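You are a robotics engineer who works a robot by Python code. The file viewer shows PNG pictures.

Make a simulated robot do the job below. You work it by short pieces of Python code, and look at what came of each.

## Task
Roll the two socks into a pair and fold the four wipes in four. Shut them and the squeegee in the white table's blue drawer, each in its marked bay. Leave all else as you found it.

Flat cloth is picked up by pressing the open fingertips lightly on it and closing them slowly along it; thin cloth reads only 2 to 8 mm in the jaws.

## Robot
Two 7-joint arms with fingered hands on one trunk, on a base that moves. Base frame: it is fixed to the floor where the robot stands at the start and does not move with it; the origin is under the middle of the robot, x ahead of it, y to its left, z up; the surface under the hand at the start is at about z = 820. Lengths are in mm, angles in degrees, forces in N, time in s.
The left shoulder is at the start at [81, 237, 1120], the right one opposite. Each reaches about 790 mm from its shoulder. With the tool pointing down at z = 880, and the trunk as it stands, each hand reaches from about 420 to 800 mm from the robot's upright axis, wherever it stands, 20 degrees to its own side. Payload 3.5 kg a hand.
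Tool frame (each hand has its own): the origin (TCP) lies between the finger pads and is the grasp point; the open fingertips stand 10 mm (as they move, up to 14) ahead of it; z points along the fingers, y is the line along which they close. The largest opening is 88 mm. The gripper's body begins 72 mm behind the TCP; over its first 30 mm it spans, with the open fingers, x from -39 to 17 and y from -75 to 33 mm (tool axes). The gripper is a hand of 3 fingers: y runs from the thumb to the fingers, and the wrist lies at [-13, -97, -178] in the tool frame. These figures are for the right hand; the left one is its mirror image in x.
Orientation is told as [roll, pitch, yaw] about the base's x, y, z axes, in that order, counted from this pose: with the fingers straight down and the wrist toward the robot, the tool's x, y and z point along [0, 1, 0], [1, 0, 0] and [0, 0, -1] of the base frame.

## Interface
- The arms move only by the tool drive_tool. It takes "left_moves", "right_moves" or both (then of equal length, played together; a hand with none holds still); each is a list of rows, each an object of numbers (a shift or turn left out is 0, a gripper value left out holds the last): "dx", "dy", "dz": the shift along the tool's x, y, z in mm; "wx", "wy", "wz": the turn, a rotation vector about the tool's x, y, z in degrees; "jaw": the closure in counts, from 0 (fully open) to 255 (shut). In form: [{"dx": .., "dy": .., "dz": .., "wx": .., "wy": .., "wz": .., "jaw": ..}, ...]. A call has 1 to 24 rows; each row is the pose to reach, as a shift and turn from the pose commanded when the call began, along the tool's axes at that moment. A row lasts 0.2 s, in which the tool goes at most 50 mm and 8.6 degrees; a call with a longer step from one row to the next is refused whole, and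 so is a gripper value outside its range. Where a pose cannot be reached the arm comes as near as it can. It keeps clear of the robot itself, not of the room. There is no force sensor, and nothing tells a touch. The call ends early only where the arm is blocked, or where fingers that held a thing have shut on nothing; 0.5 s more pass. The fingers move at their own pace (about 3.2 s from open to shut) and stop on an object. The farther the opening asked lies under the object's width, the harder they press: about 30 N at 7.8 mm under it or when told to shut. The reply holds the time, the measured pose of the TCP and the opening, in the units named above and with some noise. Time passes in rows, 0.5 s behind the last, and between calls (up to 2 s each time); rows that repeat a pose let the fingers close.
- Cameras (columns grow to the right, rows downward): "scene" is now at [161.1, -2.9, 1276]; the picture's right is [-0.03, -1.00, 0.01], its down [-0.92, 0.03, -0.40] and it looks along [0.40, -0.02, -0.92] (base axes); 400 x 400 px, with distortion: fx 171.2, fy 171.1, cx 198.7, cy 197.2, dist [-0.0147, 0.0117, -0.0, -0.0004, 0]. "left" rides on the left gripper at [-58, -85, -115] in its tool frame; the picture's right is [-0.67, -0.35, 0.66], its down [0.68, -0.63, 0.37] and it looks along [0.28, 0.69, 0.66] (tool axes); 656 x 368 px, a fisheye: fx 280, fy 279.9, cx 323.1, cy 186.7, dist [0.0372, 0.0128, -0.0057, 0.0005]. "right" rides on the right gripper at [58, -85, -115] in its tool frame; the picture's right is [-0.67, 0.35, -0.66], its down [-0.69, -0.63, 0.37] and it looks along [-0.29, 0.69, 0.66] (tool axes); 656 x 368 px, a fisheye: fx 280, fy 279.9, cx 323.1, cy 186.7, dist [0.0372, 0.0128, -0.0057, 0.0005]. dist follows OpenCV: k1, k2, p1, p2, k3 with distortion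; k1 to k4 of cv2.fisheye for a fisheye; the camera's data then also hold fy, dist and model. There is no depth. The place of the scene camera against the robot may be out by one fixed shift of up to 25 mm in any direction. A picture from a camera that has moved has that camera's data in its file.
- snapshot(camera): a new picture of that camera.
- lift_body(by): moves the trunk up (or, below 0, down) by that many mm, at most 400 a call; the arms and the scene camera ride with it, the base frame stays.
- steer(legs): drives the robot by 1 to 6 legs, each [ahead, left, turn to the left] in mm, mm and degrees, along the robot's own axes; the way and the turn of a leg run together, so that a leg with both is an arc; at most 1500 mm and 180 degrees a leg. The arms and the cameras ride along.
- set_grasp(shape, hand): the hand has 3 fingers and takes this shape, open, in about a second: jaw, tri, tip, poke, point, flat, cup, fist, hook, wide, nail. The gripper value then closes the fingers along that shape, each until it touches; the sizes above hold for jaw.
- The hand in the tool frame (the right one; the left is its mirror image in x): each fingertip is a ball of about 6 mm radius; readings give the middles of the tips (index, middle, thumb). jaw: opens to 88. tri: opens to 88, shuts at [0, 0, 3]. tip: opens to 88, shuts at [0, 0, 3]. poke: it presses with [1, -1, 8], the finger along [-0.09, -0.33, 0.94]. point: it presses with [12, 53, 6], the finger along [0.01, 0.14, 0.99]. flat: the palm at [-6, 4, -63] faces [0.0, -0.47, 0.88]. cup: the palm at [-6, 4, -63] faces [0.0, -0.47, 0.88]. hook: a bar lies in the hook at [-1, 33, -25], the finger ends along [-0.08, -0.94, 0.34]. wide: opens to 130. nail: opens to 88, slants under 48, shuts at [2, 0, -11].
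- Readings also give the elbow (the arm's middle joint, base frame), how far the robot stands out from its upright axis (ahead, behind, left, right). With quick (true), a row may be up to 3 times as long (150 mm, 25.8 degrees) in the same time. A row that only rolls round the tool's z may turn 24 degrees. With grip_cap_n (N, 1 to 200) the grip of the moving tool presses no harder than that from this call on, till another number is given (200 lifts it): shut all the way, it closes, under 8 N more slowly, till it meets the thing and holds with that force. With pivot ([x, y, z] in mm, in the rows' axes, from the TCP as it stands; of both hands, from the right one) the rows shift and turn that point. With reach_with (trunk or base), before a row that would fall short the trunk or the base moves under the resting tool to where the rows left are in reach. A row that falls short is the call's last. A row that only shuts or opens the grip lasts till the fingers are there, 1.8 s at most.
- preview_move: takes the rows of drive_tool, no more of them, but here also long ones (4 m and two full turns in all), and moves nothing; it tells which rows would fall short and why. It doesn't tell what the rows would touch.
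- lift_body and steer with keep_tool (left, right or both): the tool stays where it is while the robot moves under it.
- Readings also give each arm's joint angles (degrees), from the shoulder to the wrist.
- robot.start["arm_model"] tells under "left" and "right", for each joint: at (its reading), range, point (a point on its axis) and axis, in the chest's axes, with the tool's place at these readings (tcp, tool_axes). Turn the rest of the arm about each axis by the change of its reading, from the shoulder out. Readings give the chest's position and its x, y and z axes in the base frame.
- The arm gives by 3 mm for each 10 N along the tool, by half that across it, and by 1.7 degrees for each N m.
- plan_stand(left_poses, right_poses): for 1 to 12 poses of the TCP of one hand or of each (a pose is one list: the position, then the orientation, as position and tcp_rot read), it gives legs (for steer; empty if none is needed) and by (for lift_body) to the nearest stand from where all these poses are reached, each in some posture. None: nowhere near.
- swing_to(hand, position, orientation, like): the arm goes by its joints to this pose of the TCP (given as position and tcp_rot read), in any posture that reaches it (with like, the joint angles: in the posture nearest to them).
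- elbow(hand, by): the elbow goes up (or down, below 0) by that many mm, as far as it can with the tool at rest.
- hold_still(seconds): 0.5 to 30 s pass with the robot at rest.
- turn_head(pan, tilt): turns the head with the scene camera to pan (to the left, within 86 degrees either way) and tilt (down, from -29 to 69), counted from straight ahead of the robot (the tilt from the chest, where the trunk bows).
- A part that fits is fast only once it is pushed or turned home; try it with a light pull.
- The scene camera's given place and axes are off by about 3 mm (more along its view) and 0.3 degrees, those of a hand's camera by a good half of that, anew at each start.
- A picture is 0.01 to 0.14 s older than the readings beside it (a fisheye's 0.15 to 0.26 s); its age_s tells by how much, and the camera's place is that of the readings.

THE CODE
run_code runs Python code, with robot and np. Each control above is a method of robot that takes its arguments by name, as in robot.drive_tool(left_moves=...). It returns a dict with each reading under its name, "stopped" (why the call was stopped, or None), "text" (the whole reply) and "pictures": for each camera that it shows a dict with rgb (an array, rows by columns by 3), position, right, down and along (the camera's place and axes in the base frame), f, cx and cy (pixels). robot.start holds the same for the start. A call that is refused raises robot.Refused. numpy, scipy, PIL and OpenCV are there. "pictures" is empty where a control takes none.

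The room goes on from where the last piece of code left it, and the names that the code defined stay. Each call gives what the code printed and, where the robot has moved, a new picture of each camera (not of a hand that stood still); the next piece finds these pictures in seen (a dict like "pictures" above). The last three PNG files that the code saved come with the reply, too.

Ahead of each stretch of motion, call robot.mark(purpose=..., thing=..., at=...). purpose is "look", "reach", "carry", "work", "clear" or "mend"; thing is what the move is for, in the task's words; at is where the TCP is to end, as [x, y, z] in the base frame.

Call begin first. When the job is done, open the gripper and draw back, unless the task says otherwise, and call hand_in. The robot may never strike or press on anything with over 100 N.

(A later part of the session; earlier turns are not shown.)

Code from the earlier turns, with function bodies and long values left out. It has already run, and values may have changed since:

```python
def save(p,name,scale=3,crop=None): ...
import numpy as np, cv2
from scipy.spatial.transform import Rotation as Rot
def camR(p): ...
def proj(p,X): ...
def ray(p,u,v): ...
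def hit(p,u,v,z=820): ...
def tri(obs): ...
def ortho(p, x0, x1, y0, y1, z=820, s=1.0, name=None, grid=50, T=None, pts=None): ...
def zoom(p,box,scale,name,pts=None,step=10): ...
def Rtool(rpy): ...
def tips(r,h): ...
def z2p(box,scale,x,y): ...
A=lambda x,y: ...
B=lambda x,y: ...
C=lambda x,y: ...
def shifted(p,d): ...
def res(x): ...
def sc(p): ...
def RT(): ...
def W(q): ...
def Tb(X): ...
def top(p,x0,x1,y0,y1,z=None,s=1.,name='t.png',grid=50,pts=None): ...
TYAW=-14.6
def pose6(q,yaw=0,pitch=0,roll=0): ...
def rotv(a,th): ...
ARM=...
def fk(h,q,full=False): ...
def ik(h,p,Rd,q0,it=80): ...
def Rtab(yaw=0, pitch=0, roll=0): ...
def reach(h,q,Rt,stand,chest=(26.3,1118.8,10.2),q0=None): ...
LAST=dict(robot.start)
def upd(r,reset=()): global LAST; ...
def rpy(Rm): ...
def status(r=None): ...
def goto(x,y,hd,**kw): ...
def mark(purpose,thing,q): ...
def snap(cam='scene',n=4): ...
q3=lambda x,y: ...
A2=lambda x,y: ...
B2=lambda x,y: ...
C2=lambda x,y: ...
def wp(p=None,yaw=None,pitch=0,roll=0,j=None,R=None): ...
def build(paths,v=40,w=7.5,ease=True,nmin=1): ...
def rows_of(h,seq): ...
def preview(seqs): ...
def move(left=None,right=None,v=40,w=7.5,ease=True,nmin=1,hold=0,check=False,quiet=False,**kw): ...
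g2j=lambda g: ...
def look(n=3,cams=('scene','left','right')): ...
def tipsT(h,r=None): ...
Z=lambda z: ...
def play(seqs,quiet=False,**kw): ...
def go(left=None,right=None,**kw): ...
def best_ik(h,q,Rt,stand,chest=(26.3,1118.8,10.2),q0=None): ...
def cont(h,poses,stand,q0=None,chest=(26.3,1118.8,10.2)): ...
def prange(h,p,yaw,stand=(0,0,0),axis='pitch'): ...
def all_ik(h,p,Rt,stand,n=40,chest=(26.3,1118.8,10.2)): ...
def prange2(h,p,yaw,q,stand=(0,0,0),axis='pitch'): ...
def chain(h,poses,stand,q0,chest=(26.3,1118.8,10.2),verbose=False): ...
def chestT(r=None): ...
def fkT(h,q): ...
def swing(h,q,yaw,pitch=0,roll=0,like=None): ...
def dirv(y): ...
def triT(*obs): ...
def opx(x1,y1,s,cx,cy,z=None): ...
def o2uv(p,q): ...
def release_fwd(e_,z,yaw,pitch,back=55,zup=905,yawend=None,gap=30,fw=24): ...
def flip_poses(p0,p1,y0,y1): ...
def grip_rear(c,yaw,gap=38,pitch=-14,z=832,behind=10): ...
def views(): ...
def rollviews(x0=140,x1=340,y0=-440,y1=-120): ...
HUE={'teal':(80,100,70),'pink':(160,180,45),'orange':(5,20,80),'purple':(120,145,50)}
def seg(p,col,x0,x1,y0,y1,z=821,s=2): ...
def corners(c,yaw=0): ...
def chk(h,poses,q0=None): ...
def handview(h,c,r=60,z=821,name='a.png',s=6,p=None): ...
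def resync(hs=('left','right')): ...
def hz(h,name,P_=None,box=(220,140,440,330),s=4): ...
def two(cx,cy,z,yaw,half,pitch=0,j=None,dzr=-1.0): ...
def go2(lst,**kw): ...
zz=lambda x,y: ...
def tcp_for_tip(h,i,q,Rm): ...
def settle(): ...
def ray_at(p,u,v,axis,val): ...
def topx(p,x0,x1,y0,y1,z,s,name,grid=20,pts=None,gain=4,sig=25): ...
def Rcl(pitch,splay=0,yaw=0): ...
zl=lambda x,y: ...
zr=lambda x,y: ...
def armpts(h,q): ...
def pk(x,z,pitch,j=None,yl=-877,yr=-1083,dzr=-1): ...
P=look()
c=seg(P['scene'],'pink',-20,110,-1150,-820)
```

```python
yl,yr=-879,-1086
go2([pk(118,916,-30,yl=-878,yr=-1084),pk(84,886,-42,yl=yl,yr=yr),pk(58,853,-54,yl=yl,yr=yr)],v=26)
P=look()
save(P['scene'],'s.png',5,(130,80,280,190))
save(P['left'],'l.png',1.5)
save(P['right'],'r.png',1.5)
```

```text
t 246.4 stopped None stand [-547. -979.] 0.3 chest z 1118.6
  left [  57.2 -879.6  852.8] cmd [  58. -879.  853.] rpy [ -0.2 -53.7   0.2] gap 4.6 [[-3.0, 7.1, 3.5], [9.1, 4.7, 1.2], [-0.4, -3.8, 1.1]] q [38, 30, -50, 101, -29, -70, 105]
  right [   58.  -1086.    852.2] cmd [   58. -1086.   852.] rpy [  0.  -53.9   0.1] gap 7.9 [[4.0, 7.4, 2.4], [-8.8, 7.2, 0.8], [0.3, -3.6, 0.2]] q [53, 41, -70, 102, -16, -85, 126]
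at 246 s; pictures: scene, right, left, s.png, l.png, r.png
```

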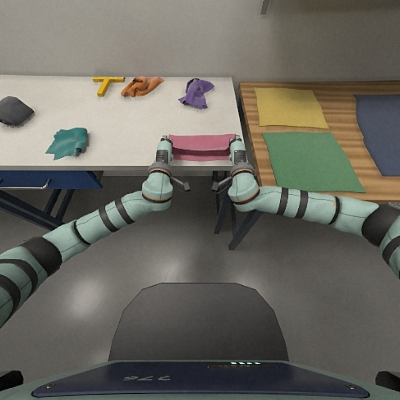

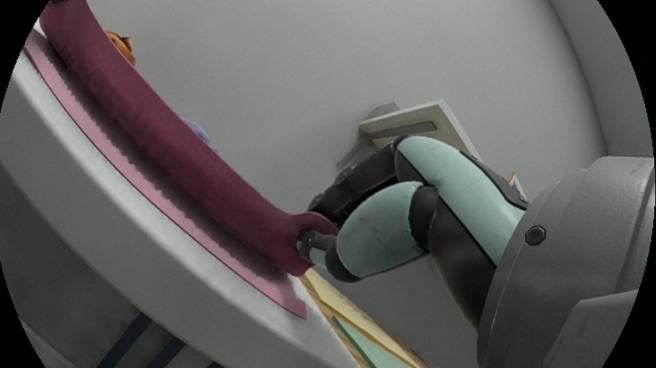

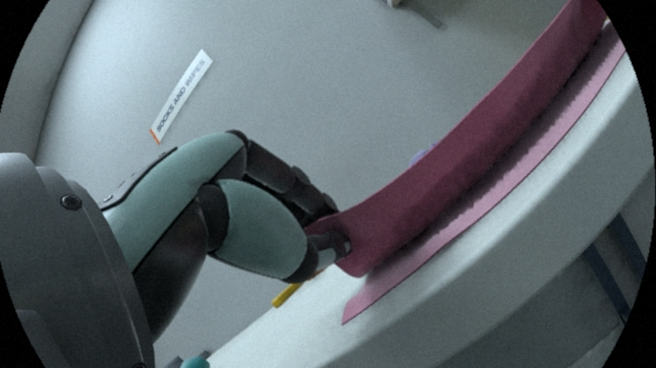

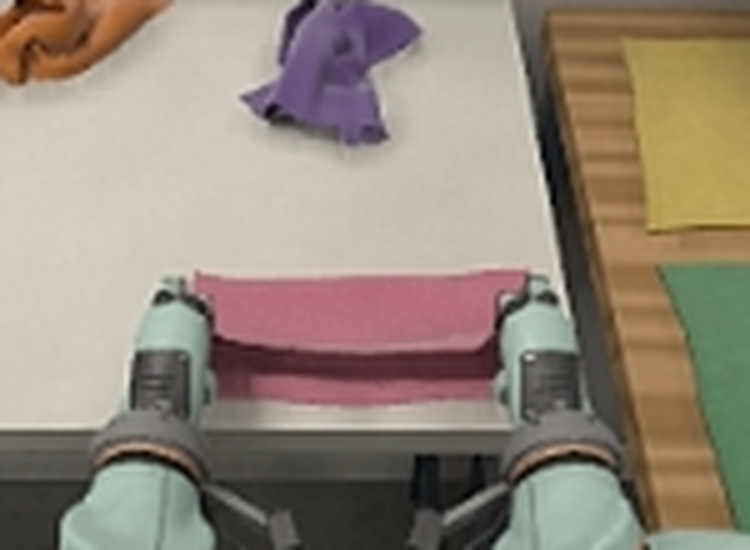

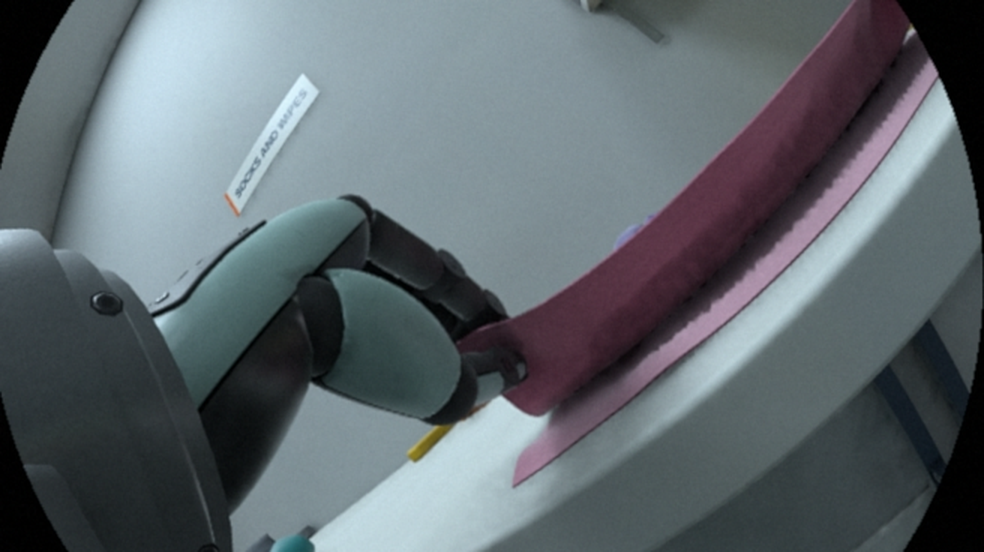

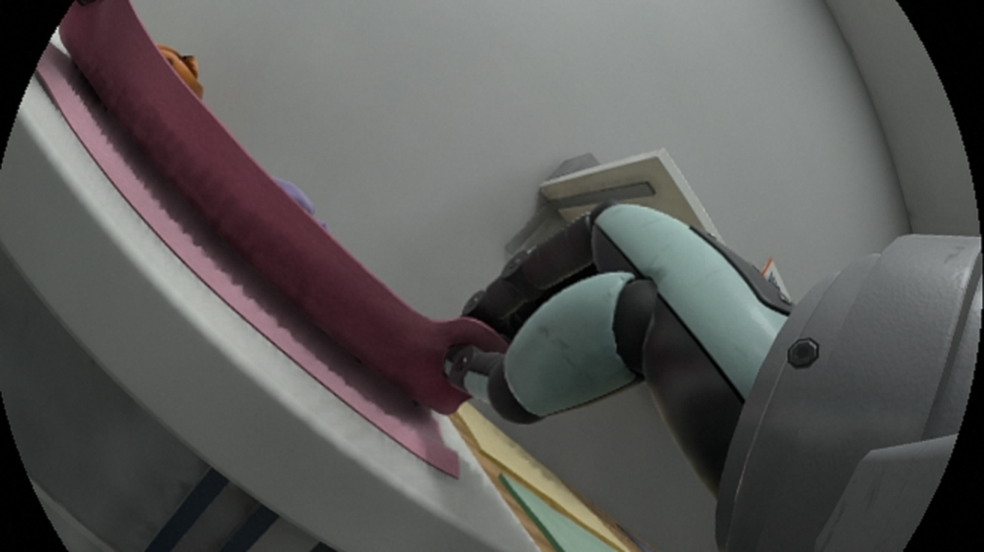

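```python
print('NL',triT((P['left'],342.5,323.5),(P['right'],24,47)), ray_at(P['left'],342.5,323.5,2,822))
print('NR',triT((P['right'],305,318),(P['left'],609,21)), ray_at(P['right'],305,318,2,822))
top(P['scene'],-30,220,-1160,-820,s=3,name='a.png',grid=20)
# held edge: rays at given y
for u,v in[(340,212),(400,178),(450,137),(500,85)]:
    d=ray(P['left'],u,v)@RT(); p0=Tb(P['left']['position']); print(u,v,[np.round(p0+d*(z-p0[2])/d[2]) for z in (860,)], np.round(p0),np.round(d,2))
for u,v in[(165,178),(250,190)]: print(ray_at(P['scene'],130+350/5,80+352/5,2,858))
```

```text
NL (array([ 195.3, -756.3,  773.9]), [[-0.6, -0.6], [-0.6, 0.7]]) [  22. -868.  822.]
NR (array([  125.6, -1156.5,   807.3]), [[4.4, -10.6], [10.3, 5.1]]) [   29. -1100.   822.]
340 212 [array([  25., -902.,  860.])] [ -86. -937.  853.] [0.95 0.3  0.06]
400 178 [array([1474., -825.,  860.])] [ -86. -937.  853.] [1.   0.07 0.  ]
450 137 [array([-555., -864.,  860.])] [ -86. -937.  853.] [ 0.99 -0.15 -0.02]
500 85 [array([-576., -730.,  860.])] [ -86. -937.  853.] [ 0.92 -0.39 -0.01]
[  36. -981.  858.]
[  36. -981.  858.]
at 246 s; pictures: a.png
```

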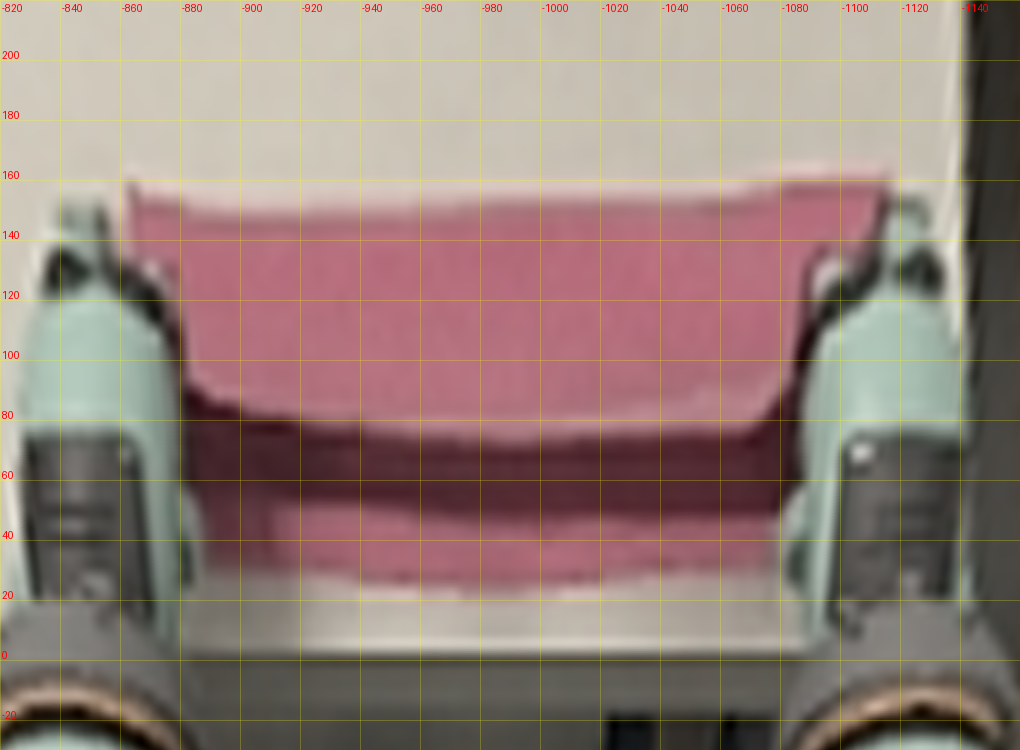

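```python
yl,yr=-880,-1086
go2([pk(44,838,-60,yl=yl,yr=yr)],v=20,quiet=True)
mark('clear','pink wipe',(-30,-980,850))
go2([pk(47,843,-60,j=g2j(20),yl=yl,yr=yr)],v=20,hold=1,grip_cap_n=200)
go2([pk(18,842,-60,j=g2j(26),yl=yl,yr=yr),pk(-12,850,-58,j=g2j(34),yl=yl+4,yr=yr-4)],v=22)
P=look()
top(P['scene'],-30,220,-1160,-820,s=3,name='a.png',grid=20)
save(P['left'],'l.png',1.5)
save(P['right'],'r.png',1.5)
```

```text
t 249.3 stopped None stand [-547. -979.] 0.3 chest z 1118.6
  left [  46.8 -880.3  843. ] cmd [  47. -880.  843.] rpy [ -0.2 -59.8   0.2] gap 19.2 [[-4.9, 16.1, 2.8], [8.3, 15.8, 3.2], [0.2, -15.8, 3.6]] q [36, 29, -52, 98, -42, -69, 113]
  right [   47.1 -1086.2   841.7] cmd [   47. -1086.   842.] rpy [  0.1 -59.9   0. ] gap 19.7 [[5.0, 16.0, 3.1], [-10.0, 15.8, 3.3], [0.2, -15.6, 1.4]] q [50, 39, -71, 99, -26, -87, 132]
t 250.5 stopped None stand [-547. -979.] 0.3 chest z 1118.0
  left [ -13.  -876.5  850.6] cmd [ -12. -876.  850.] rpy [  0.1 -57.8  -0.2] gap 35.5 [[-5.3, 22.8, 1.8], [9.0, 22.4, 2.9], [0.2, -25.2, 1.5]] q [28, 31, -52, 112, -39, -74, 107]
  right [  -12.9 -1090.    849.6] cmd [  -12. -1090.   849.] rpy [  0.2 -57.9   0.1] gap 34.8 [[4.6, 22.6, 4.2], [-10.0, 23.9, 2.6], [-0.1, -25.1, 1.6]] q [44, 42, -71, 113, -24, -94, 127]
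at 251 s; pictures: scene, right, left, a.png, l.png, r.png
```

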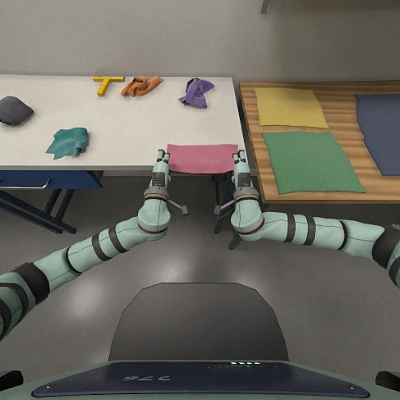

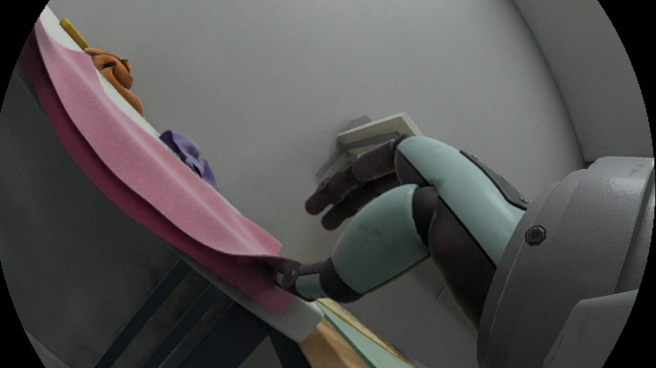

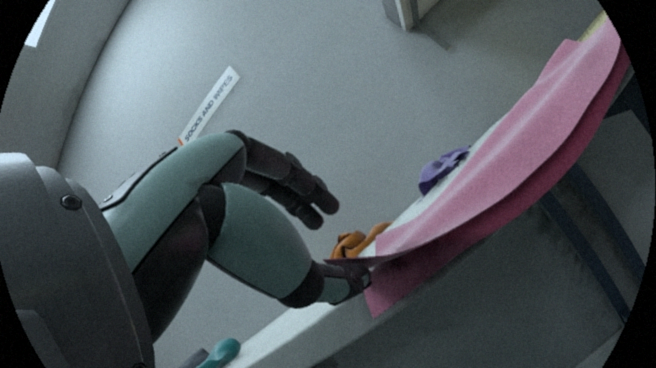

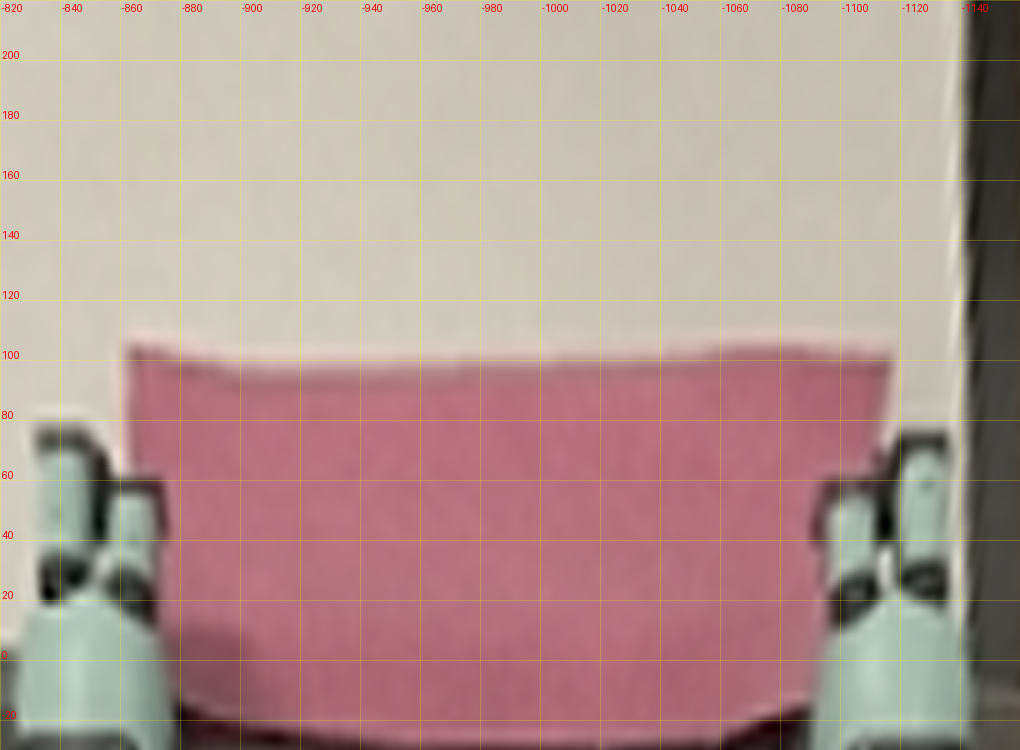

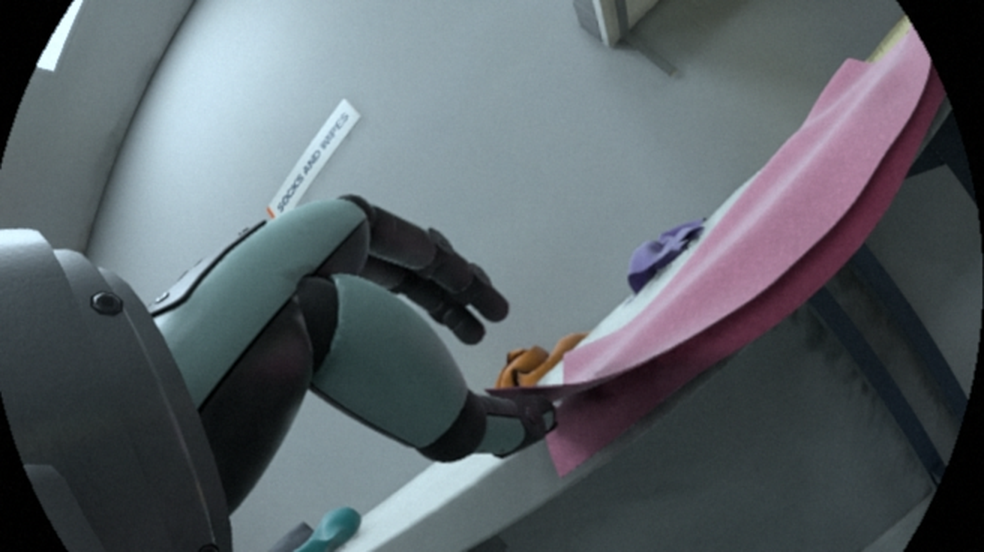

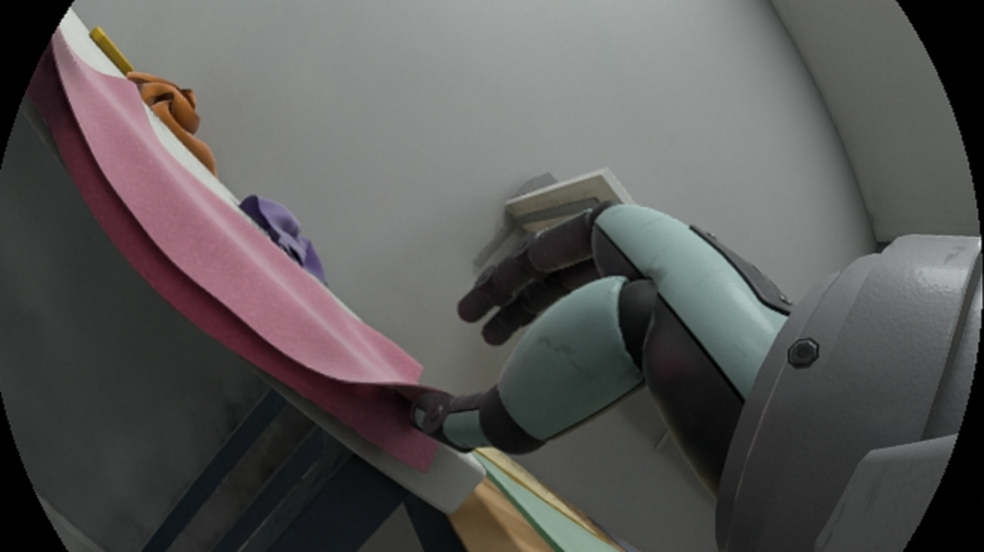

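```python
L=[wp((-16,-842,848),0,-58,j=g2j(44)),wp((-45,-830,856),0,-60,j=g2j(56)),wp((-60,-830,858),0,-60,j=g2j(60))]
R_=[wp((-16,-1124,848),0,-58,j=g2j(44)),wp((-12,-1112,905),25,-35,j=g2j(66)),wp((52,-986,868),90,0,j=0)]
move(L,R_,check=True)
move(None,[R_[0],R_[1],R_[2],wp((52,-986,828),90,0),wp((85,-986,828),75,0),wp((105,-986,828),40,0),wp((90,-986,828),0,0)],check=True)
```

```text
17 rows: every row is in reach
left fingertips at the last pose, as now bent (base frame): [[178.0, -498.0, 876.0], [181.0, -484.0, 876.0], [155.0, -487.0, 836.0]]
right fingertips at the last pose, as now bent (base frame): [[235.0, -644.0, 864.0], [250.0, -648.0, 865.0], [228.0, -691.0, 866.0]]
30 rows: right hand would fall short: row 21, 22, 23, 24 (row 21: joint 3, 7 at its end (1 is at the shoulder); short by 2.0 mm and 4.0 degrees; another posture of the arm reaches the last pose; with reach_with the robot looks for a place from which the rows are in reach)
right fingertips at the last pose, as now bent (base frame): [[295.0, -678.0, 824.0], [291.0, -693.0, 825.0], [248.0, -671.0, 826.0]]
at 251 s; pictures: scene
```

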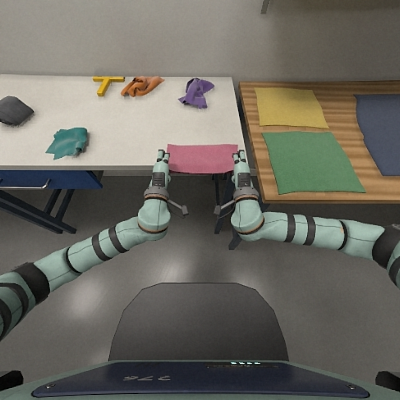

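```python
def drag_try(h,y0,y1,pitch=0):
    s=1 if h=='left' else -1
    yy=-842 if h=='left' else -1124
    ws=[wp((-16,yy,848),0,-58),wp((-12,yy-s*12,905),y0*0.3,-35),wp((52,-986,868),y0,pitch),wp((52,-986,828),y0,pitch),wp((85,-986,828),y0+(y1-y0)*.17,pitch),wp((105,-986,828),y0+(y1-y0)*.55,pitch),wp((90,-986,828),y1,pitch)]
    rows=rows_of(h,[(a['p'],a['R'],0) for a in ws])
    r=robot.preview_move(**{h+'_moves':rows}); print(h,y0,y1,r['text'].split('\n')[0])
drag_try('right',90,0); drag_try('right',70,-20); drag_try('right',60,-30); drag_try('right',-20,70); drag_try('left',-90,0); drag_try('left',-70,20)
```

```text
right 90 0 every row is in reach
right 70 -20 every row is in reach
right 60 -30 every row is in reach
right -20 70 every row is in reach
left -90 0 every row is in reach
left -70 20 every row is in reach
at 251 s; pictures: scene
```

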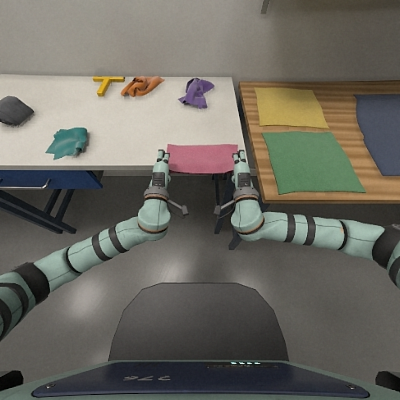

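```python
def drag_try(h,y0,y1,pitch=0):
    s=1 if h=='left' else -1
    yy=-842 if h=='left' else -1124
    ws=[wp((-16,yy,848),0,-58),wp((-12,yy-s*12,905),y0*0.3,-35),wp((52,-986,868),y0,pitch),wp((52,-986,828),y0,pitch),wp((85,-986,828),y0+(y1-y0)*.17,pitch),wp((105,-986,828),y0+(y1-y0)*.55,pitch),wp((90,-986,828),y1,pitch)]
    r=preview(build({h:ws})); print(h,y0,y1,r['text'].split('\n')[0])
drag_try('right',90,0); drag_try('right',110,20); drag_try('right',70,-20); drag_try('right',-20,70);drag_try('right',0,90); drag_try('left',-90,0); drag_try('left',-110,-20); drag_try('left',0,-90)
print(ARM['right']['range'] if 'range' in ARM['right'] else ARM['right'].keys())
```

```text
right 90 0 every row is in reach
right 110 20 every row is in reach
right 70 -20 every row is in reach
right -20 70 every row is in reach
right 0 90 every row is in reach
left -90 0 every row is in reach
left -110 -20 left hand would fall short: row 16, 23, 24 (row 16: the arm is stretched; short by 16.0 mm and 5.0 degrees; another posture of the arm reaches the last pose; with reach_with the robot looks for a place from which the rows are in reach)
left 0 -90 every row is in reach
dict_keys(['at', 'rng', 'pt', 'ax', 'tcp', 'Rt'])
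at 251 s; pictures: scene
```

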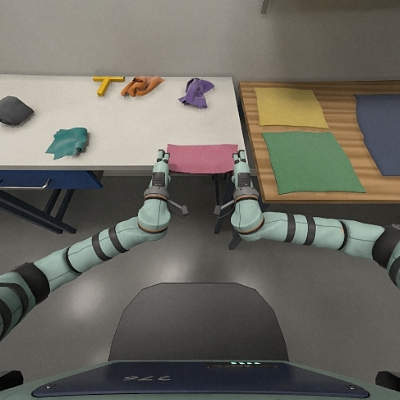

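```python
mark('reach','pink wipe: turn it for the second fold',(52,-986,850))
L=[wp((-16,-842,848),0,-58,j=g2j(44)),wp((-12,-854,905),-27,-35,j=g2j(66)),wp((52,-986,858),-90,0,j=0)]
R_=[wp((-16,-1124,848),0,-58,j=g2j(44)),wp((-50,-1130,856),0,-60,j=g2j(56)),wp((-75,-1130,858),0,-60,j=g2j(60))]
go(L,R_,v=[20,40,40])
P=look()
top(P['scene'],-60,220,-1160,-820,s=3,name='a.png',grid=20,pts=tipsT('left'))
top(P['left'],-60,220,-1160,-820,s=3,name='b.png',grid=20,pts=tipsT('left'))
save(P['right'],'r.png',1.5)
```

```text
t 255.1 stopped None stand [-547. -979.] 0.3 chest z 1119.6
  left [  52.5 -987.   858. ] cmd [  52. -986.  858.] rpy [  0.1   0.1 -90. ] gap 85.2 [[-4.7, 47.9, 3.0], [9.1, 49.7, 3.1], [-0.3, -49.9, 1.4]] q [116, 16, -148, 54, 16, 56, 67]
  right [  -75.  -1130.4   857.8] cmd [  -75. -1130.   858.] rpy [  0.3 -60.   -0.3] gap 59.5 [[4.8, 34.1, 3.9], [-8.9, 34.9, 3.5], [-0.1, -35.8, 3.7]] q [36, 51, -73, 125, -30, -100, 130]
at 255 s; pictures: scene, right, left, a.png, b.png, r.png
```

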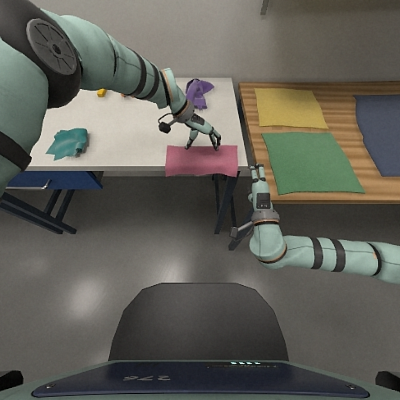

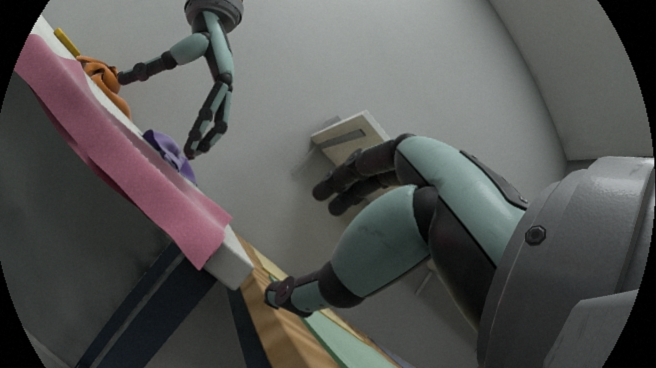

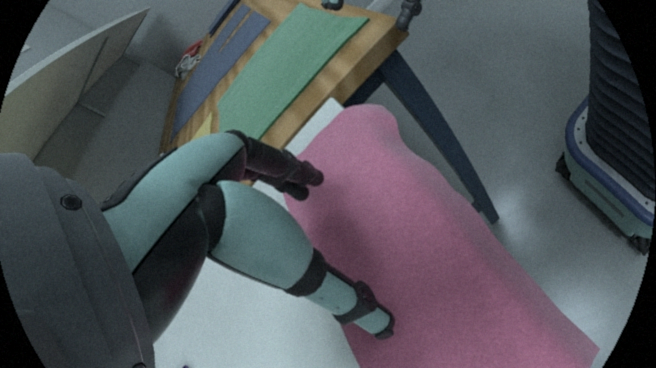

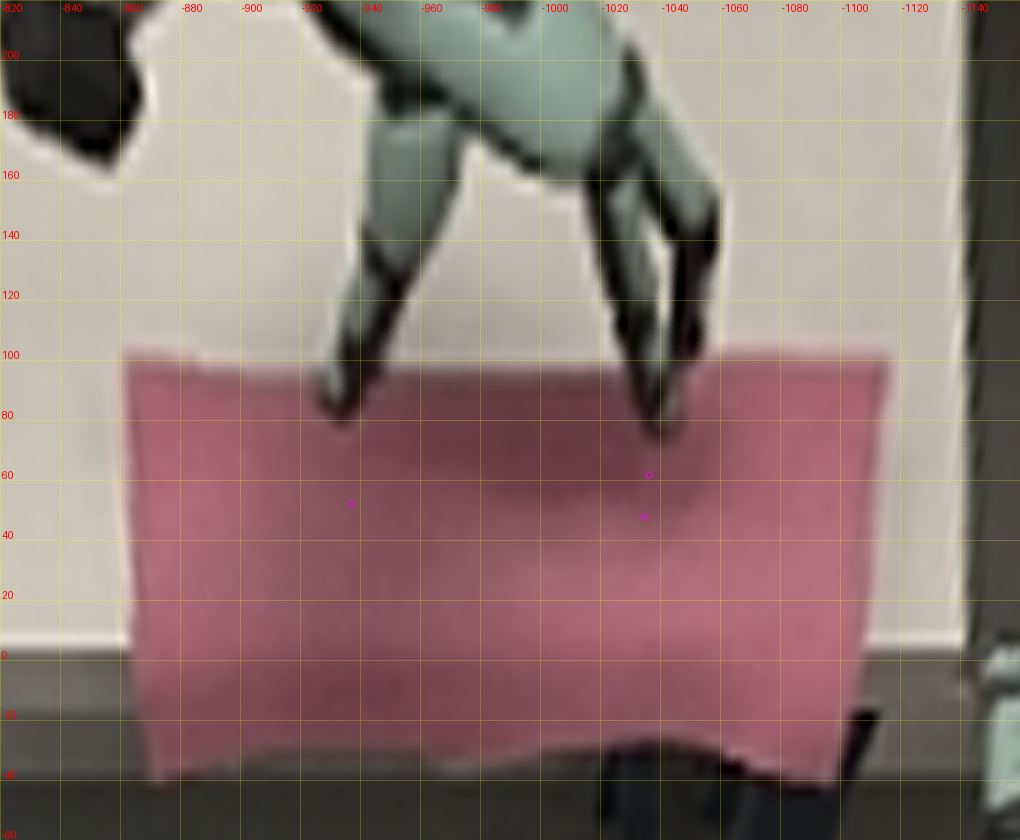

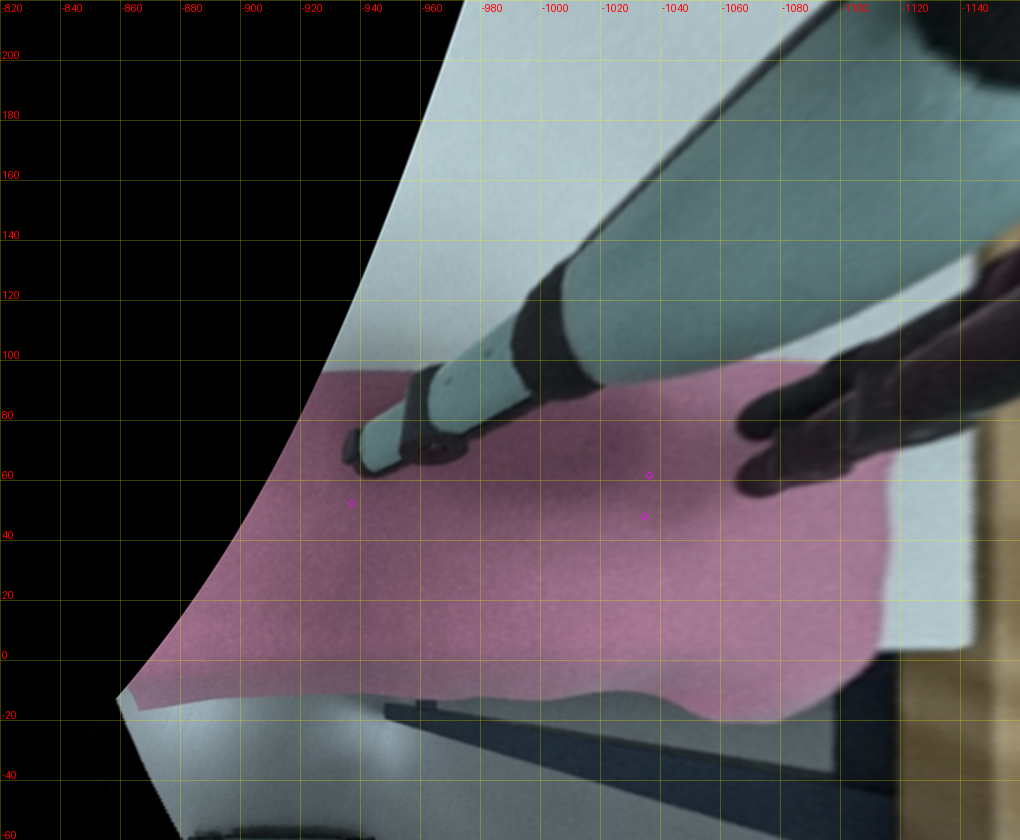

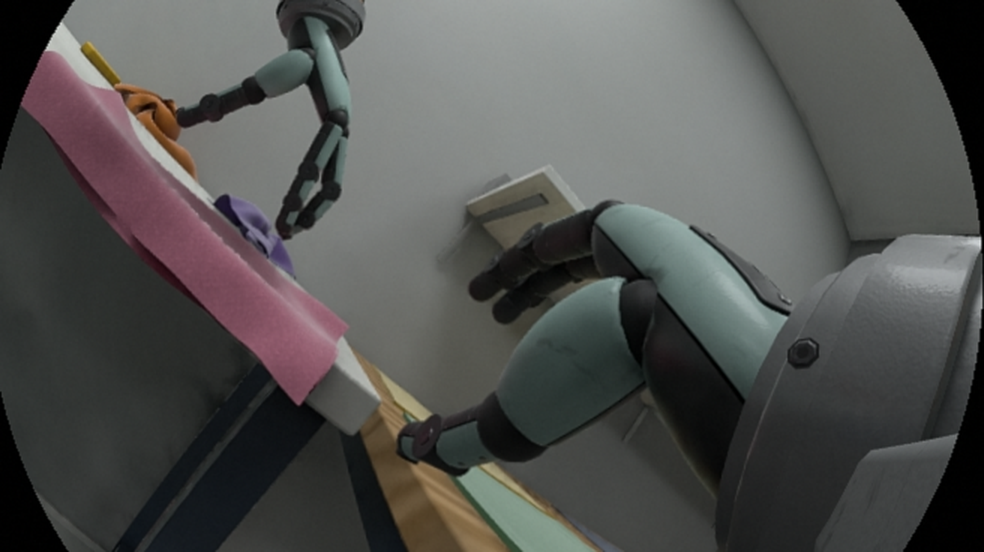

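```python
path=[wp((80,-984,828),-80,-1),wp((110,-978,828),-45,-1),wp((104,-972,828),-15,-1),wp((97,-970,828),0,-1)]
pre=[wp((45,-987,840),-90,-1),wp((45,-987,828),-90,-1)]
move(pre+path+[wp((90,-960,870),0,-10),wp((-30,-925,870),R=Rcl(-50,0)),wp((-55,-930,835),R=Rcl(-60,0)),wp((-3,-930,811),R=Rcl(-75,0))],check=True)
for s in (22,-22):
    R1=Rcl(-75,s); print(s,'fingers dir',np.round(R1[:,2],2),'cam L',np.round(R1@np.array([-58,-85,-115])),'cam R',np.round(R1@np.array([58,-85,-115])))
```

```text
24 rows: left hand would fall short: row 10, 11, 12, 13, 14, 15, 16, 17, 18 (row 10: joint 3, 7 at its end (1 is at the shoulder); short by 3.0 mm and 5.0 degrees; another posture of the arm reaches the last pose; with reach_with the robot looks for a place from which the rows are in reach)
left fingertips at the last pose, as now bent (base frame): [[209.0, -609.0, 857.0], [213.0, -595.0, 859.0], [184.0, -597.0, 762.0]]
22 fingers dir [ 0.9   0.37 -0.24] cam L [-104.  -97.  -60.] cam R [-146.   11.  -49.]
-22 fingers dir [ 0.9  -0.37 -0.24] cam L [-146.  -11.  -49.] cam R [-104.   97.  -60.]
at 255 s; pictures: scene
```

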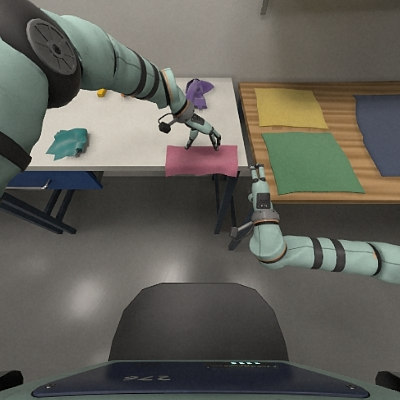

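```python
def stand_now():
    b=LAST['robot x, y, heading']; return (*Tb([b[0],b[1],0])[:2],b[2]-TYAW)
def chest_T(stand,chest=(26.3,1118.8,10.2)):
    Rb=Rot.from_euler('z',stand[2],degrees=True).as_matrix(); Rc=Rb@Rot.from_euler('y',chest[2],degrees=True).as_matrix()
    return np.array([stand[0],stand[1],0])+Rb@np.array([chest[0],0,chest[1]]),Rc
def selfmotion(h,q,step,n,stand=None):
    stand=stand or stand_now(); pc,Rc=chest_T(stand); x0,R0_=fk(h,q)[:2]; out=[]; q=np.array(q,float); prev=None
    for i in range(n):
        x,Rm,pts,axs=fk(h,q,True); J=np.vstack([np.cross(axs,x-pts).T,200*axs.T]); nv=np.linalg.svd(J)[2][-1]
        if prev is None:
            if nv[2]*step<0: nv=-nv
        elif nv@prev<0: nv=-nv
        prev=nv; q,e=ik(h,x0,R0_,q+abs(step)*nv); out.append((q.copy(),pc+Rc@fk(h,q,True)[2][3]))
    return out
q=LAST['left_joint angles']
sm=selfmotion('left',q,12,14)
full=build({'left':pre+path+[wp((90,-960,870),0,-10),wp((-30,-925,870),R=Rcl(-50,-10)),wp((-55,-930,835),R=Rcl(-60,-22)),wp((-3,-930,811),R=Rcl(-75,-22))]})['left']
for qq,el in sm[::2]:
    q0=qq; tr=[]
    for p,Rm,j in full:
        q0,e,mg=best_ik('left',p,Rm,stand_now(),q0=q0); tr.append((q0,e))
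    print(np.round(qq),np.round(el),'worst',round(max(e for _,e in tr),1),'mid',np.round(tr[13][0]),'end',np.round(tr[-1][0]))
```

```text
[ 115.   18. -141.   54.    7.   54.   71.] [-167. -787. 1184.] worst 50.0 mid [ 123.   11. -144.   72.   86.  -29.  115.] end [ 56.  34. -94.  85. -46. -96. 169.]
[ 111.   23. -129.   54.  -10.   52.   80.] [-163. -765. 1172.] worst 50.0 mid [ 123.   11. -144.   72.   86.  -29.  115.] end [ 56.  34. -94.  85. -46. -96. 169.]
[ 106.   26. -117.   54.  -28.   53.   89.] [-161. -746. 1156.] worst 50.0 mid [ 123.   11. -144.   72.   86.  -29.  115.] end [ 56.  34. -94.  85. -46. -96. 169.]
[ 101.   28. -104.   54.  -46.   56.   96.] [-161. -730. 1136.] worst 50.0 mid [ 123.   11. -144.   72.   86.  -29.  115.] end [ 56.  34. -94.  85. -46. -96. 169.]
[ 95.  29. -91.  54. -63.  61. 101.] [-162. -719. 1112.] worst 50.0 mid [ 123.   11. -144.   72.   86.  -29.  115.] end [ 56.  34. -94.  85. -46. -96. 169.]
[ 89.  28. -77.  54. -80.  67. 104.] [-165. -714. 1085.] worst 338.9 mid [  94.   -5.  -40.    5. -161.   66.  169.] end [  54.  -20.  -13.    5. -116.  -94.  169.]
[ 83.  26. -63.  54. -97.  75. 104.] [-170. -716. 1058.] worst 338.9 mid [  94.   -5.  -40.    5. -161.   66.  169.] end [  54.  -20.  -13.    5. -116.  -94.  169.]
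at 255 s; pictures: none, as the robot has not moved
```

```python
def ik_fix(h,p,Rt,q3,q0,stand=None):
    stand=stand or stand_now(); pc,Rc=chest_T(stand); p=Rc.T@(np.array(p)-pc); Rd=Rc.T@Rt
    q=np.array(q0,float); q[2]=q3
    for _ in range(100):
        x,Rm,pts,axs=fk(h,q,True); e=np.r_[p-x,200*Rot.from_matrix(Rd@Rm.T).as_rotvec()]
        if np.linalg.norm(e)<0.3: break
        J=np.vstack([np.cross(axs,x-pts).T,200*axs.T]); J[:,2]=0
        dq=np.degrees(J.T@np.linalg.solve(J@J.T+100*np.eye(6),e)); dq*=min(1,15/np.abs(dq).max()); q=q+dq
    return q,np.linalg.norm(e)
for q3 in(-140,-100,-60):
    q0=[s for s,_ in sm][int(np.argmin([abs(s[2]-q3) for s,_ in sm]))]; print('q3',q3)
    for x,y,yw in[(45,-987,-120),(45,-987,-90),(80,-984,-75),(110,-978,-60),(110,-978,-45),(104,-972,-30),(104,-972,-15),(97,-970,0)]:
        q0,e=ik_fix('left',(x,y,828),Rtab(yw,-1),q3,q0); print('  ',yw,np.round(q0),round(e,1))
```

```text
q3 -140
   -120 [  94.    2. -140.    3.  -21.  104.   39.] 12.7
   -90 [  81.   -8. -140.  -29.  -23.  103.   65.] 0.0
   -75 [  82.   -6. -140.  -24.  -18.   88.   82.] 0.2
   -60 [  83.   -5. -140.  -21.  -17.   76.  100.] 0.3
   -45 [  80.  -10. -140.  -32.  -25.   72.  117.] 0.2
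   -30 [  76.  -16. -140.  -41.  -36.   70.  135.] 0.2
   -15 [  76.  -19. -140.  -43.  -49.   67.  155.] 0.0
   0 [  76.  -23. -140.  -44.  -63.   68.  175.] 0.0
q3 -100
   -120 [  93.    5. -100.    7.  -60.  102.   42.] 13.4
   -90 [  89.  -12. -100.  -29.  -57.  101.   56.] 0.0
   -75 [  89.  -10. -100.  -24.  -52.   87.   75.] 0.0
   -60 [  90.   -8. -100.  -21.  -50.   74.   93.] 0.0
   -45 [  89.  -15. -100.  -32.  -53.   68.  108.] 0.0
   -30 [  88.  -22. -100.  -41.  -59.   62.  124.] 0.2
   -15 [  88.  -25. -100.  -43.  -69.   56.  147.] 0.0
   0 [  89.  -29. -100.  -44.  -84.   55.  170.] 0.0
q3 -60
   -120 [  91.    4.  -60.    6. -102.  105.   41.] 12.9
   -90 [ 98. -11. -60. -29. -88.  92.  53.] 0.0
   -75 [ 97.  -8. -60. -24. -83.  79.  71.] 0.0
   -60 [ 97.  -7. -60. -21. -82.  67.  89.] 0.0
   -45 [ 99. -13. -60. -32. -80.  59. 102.] 0.0
   -30 [102. -20. -60. -41. -80.  50. 118.] 0.0
   -15 [103. -23. -60. -43. -90.  43. 143.] 0.0
   0 [ 104.  -27.  -60.  -44. -106.   40.  172.] 0.1
at 255 s; pictures: none, as the robot has not moved
```

```python
for q3 in(-140,-115,-90,-60,-35):
    q0=[s for s,_ in sm][int(np.argmin([abs(s[2]-q3) for s,_ in sm]))]; print('q3',q3)
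    for x,y,yw in[(45,-987,-90),(80,-984,-75),(110,-978,-60),(110,-978,-52),(110,-978,-45),(110,-978,-38),(104,-972,-30),(104,-972,-15),(97,-970,0)]:
        q0,e=ik_fix('left',(x,y,828),Rtab(yw,-1),q3,q0); print('  ',yw,np.round(q0),round(e,1))
```

```text
q3 -140
   -90 [ 110.   17. -140.   51.    7.   53.   70.] 0.0
   -75 [ 108.   16. -140.   46.    9.   45.   85.] 0.1
   -60 [ 107.   16. -140.   43.    6.   36.  103.] 0.3
   -52 [ 110.   17. -140.   50.    5.   27.  116.] 0.1
   -45 [ 111.   17. -140.   54.   -1.   19.  131.] 0.2
   -38 [ 113.   17. -140.   57.  -16.   14.  155.] 0.1
   -30 [ 115.   17. -140.   63.  -53.   11.  201.] 0.2
   -15 [ 117.   15. -140.   65.  -91.   20.  248.] 0.3
   0 [ 118.   12. -140.   66.  -99.   32.  265.] 0.0
q3 -115
   -90 [ 102.   24. -115.   51.  -28.   52.   87.] 0.1
   -75 [ 101.   23. -115.   47.  -29.   45.  102.] 0.1
   -60 [ 100.   21. -115.   44.  -35.   37.  122.] 0.0
   -52 [ 102.   23. -115.   50.  -45.   30.  143.] 0.0
   -45 [ 102.   24. -115.   54.  -60.   26.  165.] 0.0
   -38 [ 103.   24. -115.   57.  -77.   25.  188.] 0.1
   -30 [ 104.   26. -115.   63.  -98.   27.  214.] 0.0
   -15 [ 105.   24. -115.   65. -116.   38.  240.] 0.1
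   0 [ 107.   22. -115.   66. -124.   51.  254.] 0.0
q3 -90
   -90 [ 91.  27. -90.  51. -63.  59.  98.] 0.0
   -75 [ 91.  25. -90.  47. -65.  52. 114.] 0.1
   -60 [ 91.  24. -90.  44. -72.  45. 133.] 0.0
   -52 [ 91.  26. -90.  50. -83.  41. 153.] 0.0
   -45 [ 92.  27. -90.  54. -94.  39. 171.] 0.2
   -38 [  92.   27.  -90.   58. -106.   40.  187.] 0.1
   -30 [  92.   29.  -90.   64. -120.   44.  205.] 0.0
   -15 [  92.   27.  -90.   65. -136.   54.  226.] 0.0
   0 [  93.   25.  -90.   67. -146.   67.  240.] 0.3
q3 -60
   -90 [ 79.  23. -60.  51. -99.  74. 101.] 0.1
   -75 [  80.   22.  -60.   47. -102.   66.  116.] 0.0
   -60 [  81.   21.  -60.   44. -107.   59.  133.] 0.1
   -52 [  80.   22.  -60.   50. -116.   57.  149.] 0.1
   -45 [  79.   23.  -60.   54. -125.   57.  163.] 0.0
   -38 [  78.   23.  -60.   57. -134.   58.  175.] 0.0
   -30 [  76.   25.  -60.   63. -144.   62.  188.] 0.1
   -15 [  76.   23.  -60.   65. -159.   71.  206.] 0.0
   0 [  76.   20.  -60.   66. -171.   83.  218.] 0.2
q3 -35
   -90 [  71.   15.  -35.   51. -129.   89.   95.] 0.1
   -75 [  73.   15.  -35.   46. -130.   79.  110.] 0.0
   -60 [  74.   14.  -35.   43. -134.   71.  126.] 0.1
   -52 [  72.   15.  -35.   50. -142.   70.  140.] 0.0
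   -45 [  70.   15.  -35.   54. -149.   70.  151.] 0.0
   -38 [  69.   14.  -35.   57. -156.   71.  161.] 0.0
   -30 [  66.   15.  -35.   63. -165.   75.  171.] 0.0
   -15 [  66.   12.  -35.   65. -180.   82.  187.] 0.2
   0 [  65.    9.  -35.   66. -195.   92.  199.] 0.2
at 255 s; pictures: none, as the robot has not moved
```

```python
def dragpath(s):
    return [wp((45,-987,840),R=Rcl(-1,s,-90)),wp((45,-987,828),R=Rcl(-1,s,-90)),wp((80,-984,828),R=Rcl(-1,s,-80)),wp((110,-978,828),R=Rcl(-1,s,-45)),wp((104,-972,828),R=Rcl(-1,s,-15)),wp((97,-970,828),R=Rcl(-1,s,0))]
for s in(-25,-15,-8,8,15,25):
    seq=build({'left':dragpath(s)}); r=preview(seq)
    q0=LAST['left_joint angles']; tr=[]
    for p,Rm,j in seq['left']:
        q0,e,mg=best_ik('left',p,Rm,stand_now(),q0=q0); tr.append((q0,e))
    print(s,np.round(Rcl(-1,s,-90)[:,2],2),r['text'].split('\n')[0][:130],'| mine',round(max(e for _,e in tr),1),np.round(tr[-1][0]))
```

```text
-25 [-0.42 -0.02 -0.91] left hand would fall short: row 3, 4, 5, 6, 7, 8, 9 (row 3: the arm is stretched; short by 3.0 mm and 4.0 degrees; another posture | mine 40.9 [ 115.   22. -140.   74.   24.  -10.  169.]
-15 [-0.26 -0.02 -0.97] left hand would fall short: row 3, 4, 5, 6, 15 (row 3: joint 3 at its end (1 is at the shoulder); short by 4.0 mm and 1.0 degrees; | mine 89.4 [  95.    0. -144.    5.  -32.   54.  169.]
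-8 [-0.14 -0.02 -0.99] left hand would fall short: row 12, 13, 14, 15 (row 12: joint 3, 7 at its end (1 is at the shoulder); short by 1.0 mm and 4.0 degr | mine 100.8 [  96.   -2. -144.    5.  -44.   57.  169.]
8 [ 0.14 -0.02 -0.99] left hand would fall short: row 10, 11, 12, 13, 14, 15 (row 10: joint 3, 7 at its end (1 is at the shoulder); short by 3.0 mm and  | mine 73.0 [ 119.    7. -143.   61.  107.  -39.   95.]
15 [ 0.26 -0.02 -0.97] left hand would fall short: row 11, 12, 13, 14, 15, 16 (row 11: joint 5, 7 at its end (1 is at the shoulder); short by 3.0 mm and  | mine 119.5 [  98.  -10. -144.    5.  -76.   69.  169.]
25 [ 0.42 -0.02 -0.91] every row is in reach | mine 0.2 [ 114.   -2. -141.   47.  116.  -60.   86.]
at 255 s; pictures: scene
```

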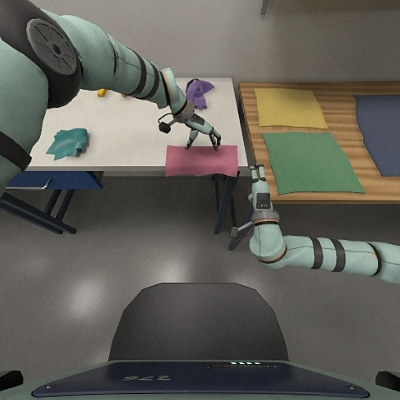

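```python
TL=np.array([[-4.7,47.9,3.0],[9.1,49.7,3.1],[-0.3,-49.9,1.4]])
for pit in(-1,-2,-3):
    print(pit,np.round((Rcl(pit,24,0)@TL.T).T,1).tolist())
def dragpath(s,pit=-2,z=828.5):
    return [wp((45,-987,842),R=Rcl(pit,s,-90)),wp((45,-987,z),R=Rcl(pit,s,-90)),wp((80,-984,z),R=Rcl(pit,s,-80)),wp((110,-978,z),R=Rcl(pit,s,-45)),wp((104,-972,z),R=Rcl(pit,s,-15)),wp((97,-970,z),R=Rcl(pit,s,0))]
after=[wp((92,-966,862),R=Rcl(-8,18)),wp((-25,-930,872),R=Rcl(-45,-8)),wp((-55,-930,835),R=Rcl(-60,-22)),wp((-3,-930,811),R=Rcl(-75,-22))]
for s in(20,22,24,28):
    r=preview(build({'left':dragpath(s)})); r2=preview(build({'left':dragpath(s)+after})); print(s,r['text'].split('\n')[0][:150],'||',r2['text'].split('\n')[0][:150])
```

```text
-1 [[48.0, -3.1, -3.8], [49.7, 9.6, 1.7], [-49.9, 0.3, -2.3]]
-2 [[48.0, -3.1, -3.0], [49.6, 9.6, 2.6], [-49.8, 0.3, -3.1]]
-3 [[48.1, -3.1, -2.1], [49.6, 9.6, 3.5], [-49.8, 0.3, -4.0]]
20 every row is in reach || every row is in reach
22 every row is in reach || every row is in reach
24 every row is in reach || every row is in reach
28 every row is in reach || every row is in reach
at 255 s; pictures: scene
```

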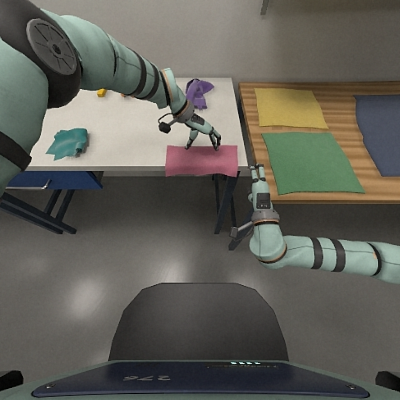

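```python
mark('work','pink wipe: turn it for the second fold',(97,-970,828))
go(dragpath(24),v=[25,12,25,25,25,25],w=7)
P=look()
top(P['scene'],-80,260,-1160,-820,s=3,name='a.png',grid=20,pts=tipsT('left'))
top(P['left'],-80,260,-1160,-820,s=3,name='b.png',grid=20,pts=tipsT('left'))
save(P['right'],'r.png',1.5)
```

```text
t 259.1 stopped None stand [-547. -979.] 0.3 chest z 1118.6
  left [  96.2 -971.4  829.3] cmd [  97.  -970.   828.5] rpy [24.  -1.8 -0.1] gap 79.2 [[-4.8, 49.5, 1.8], [9.1, 49.7, 3.1], [-0.3, -49.9, 1.4]] q [107, 8, -115, 53, 92, -76, 95]
  right [  -75.3 -1130.1   858.3] cmd [  -75. -1130.   858.] rpy [  0.4 -60.   -0.3] gap 59.5 [[4.8, 34.1, 3.9], [-8.8, 36.2, 3.2], [-0.1, -35.8, 3.7]] q [36, 51, -73, 125, -30, -100, 130]
at 262 s; pictures: scene, left, a.png, b.png, r.png
```

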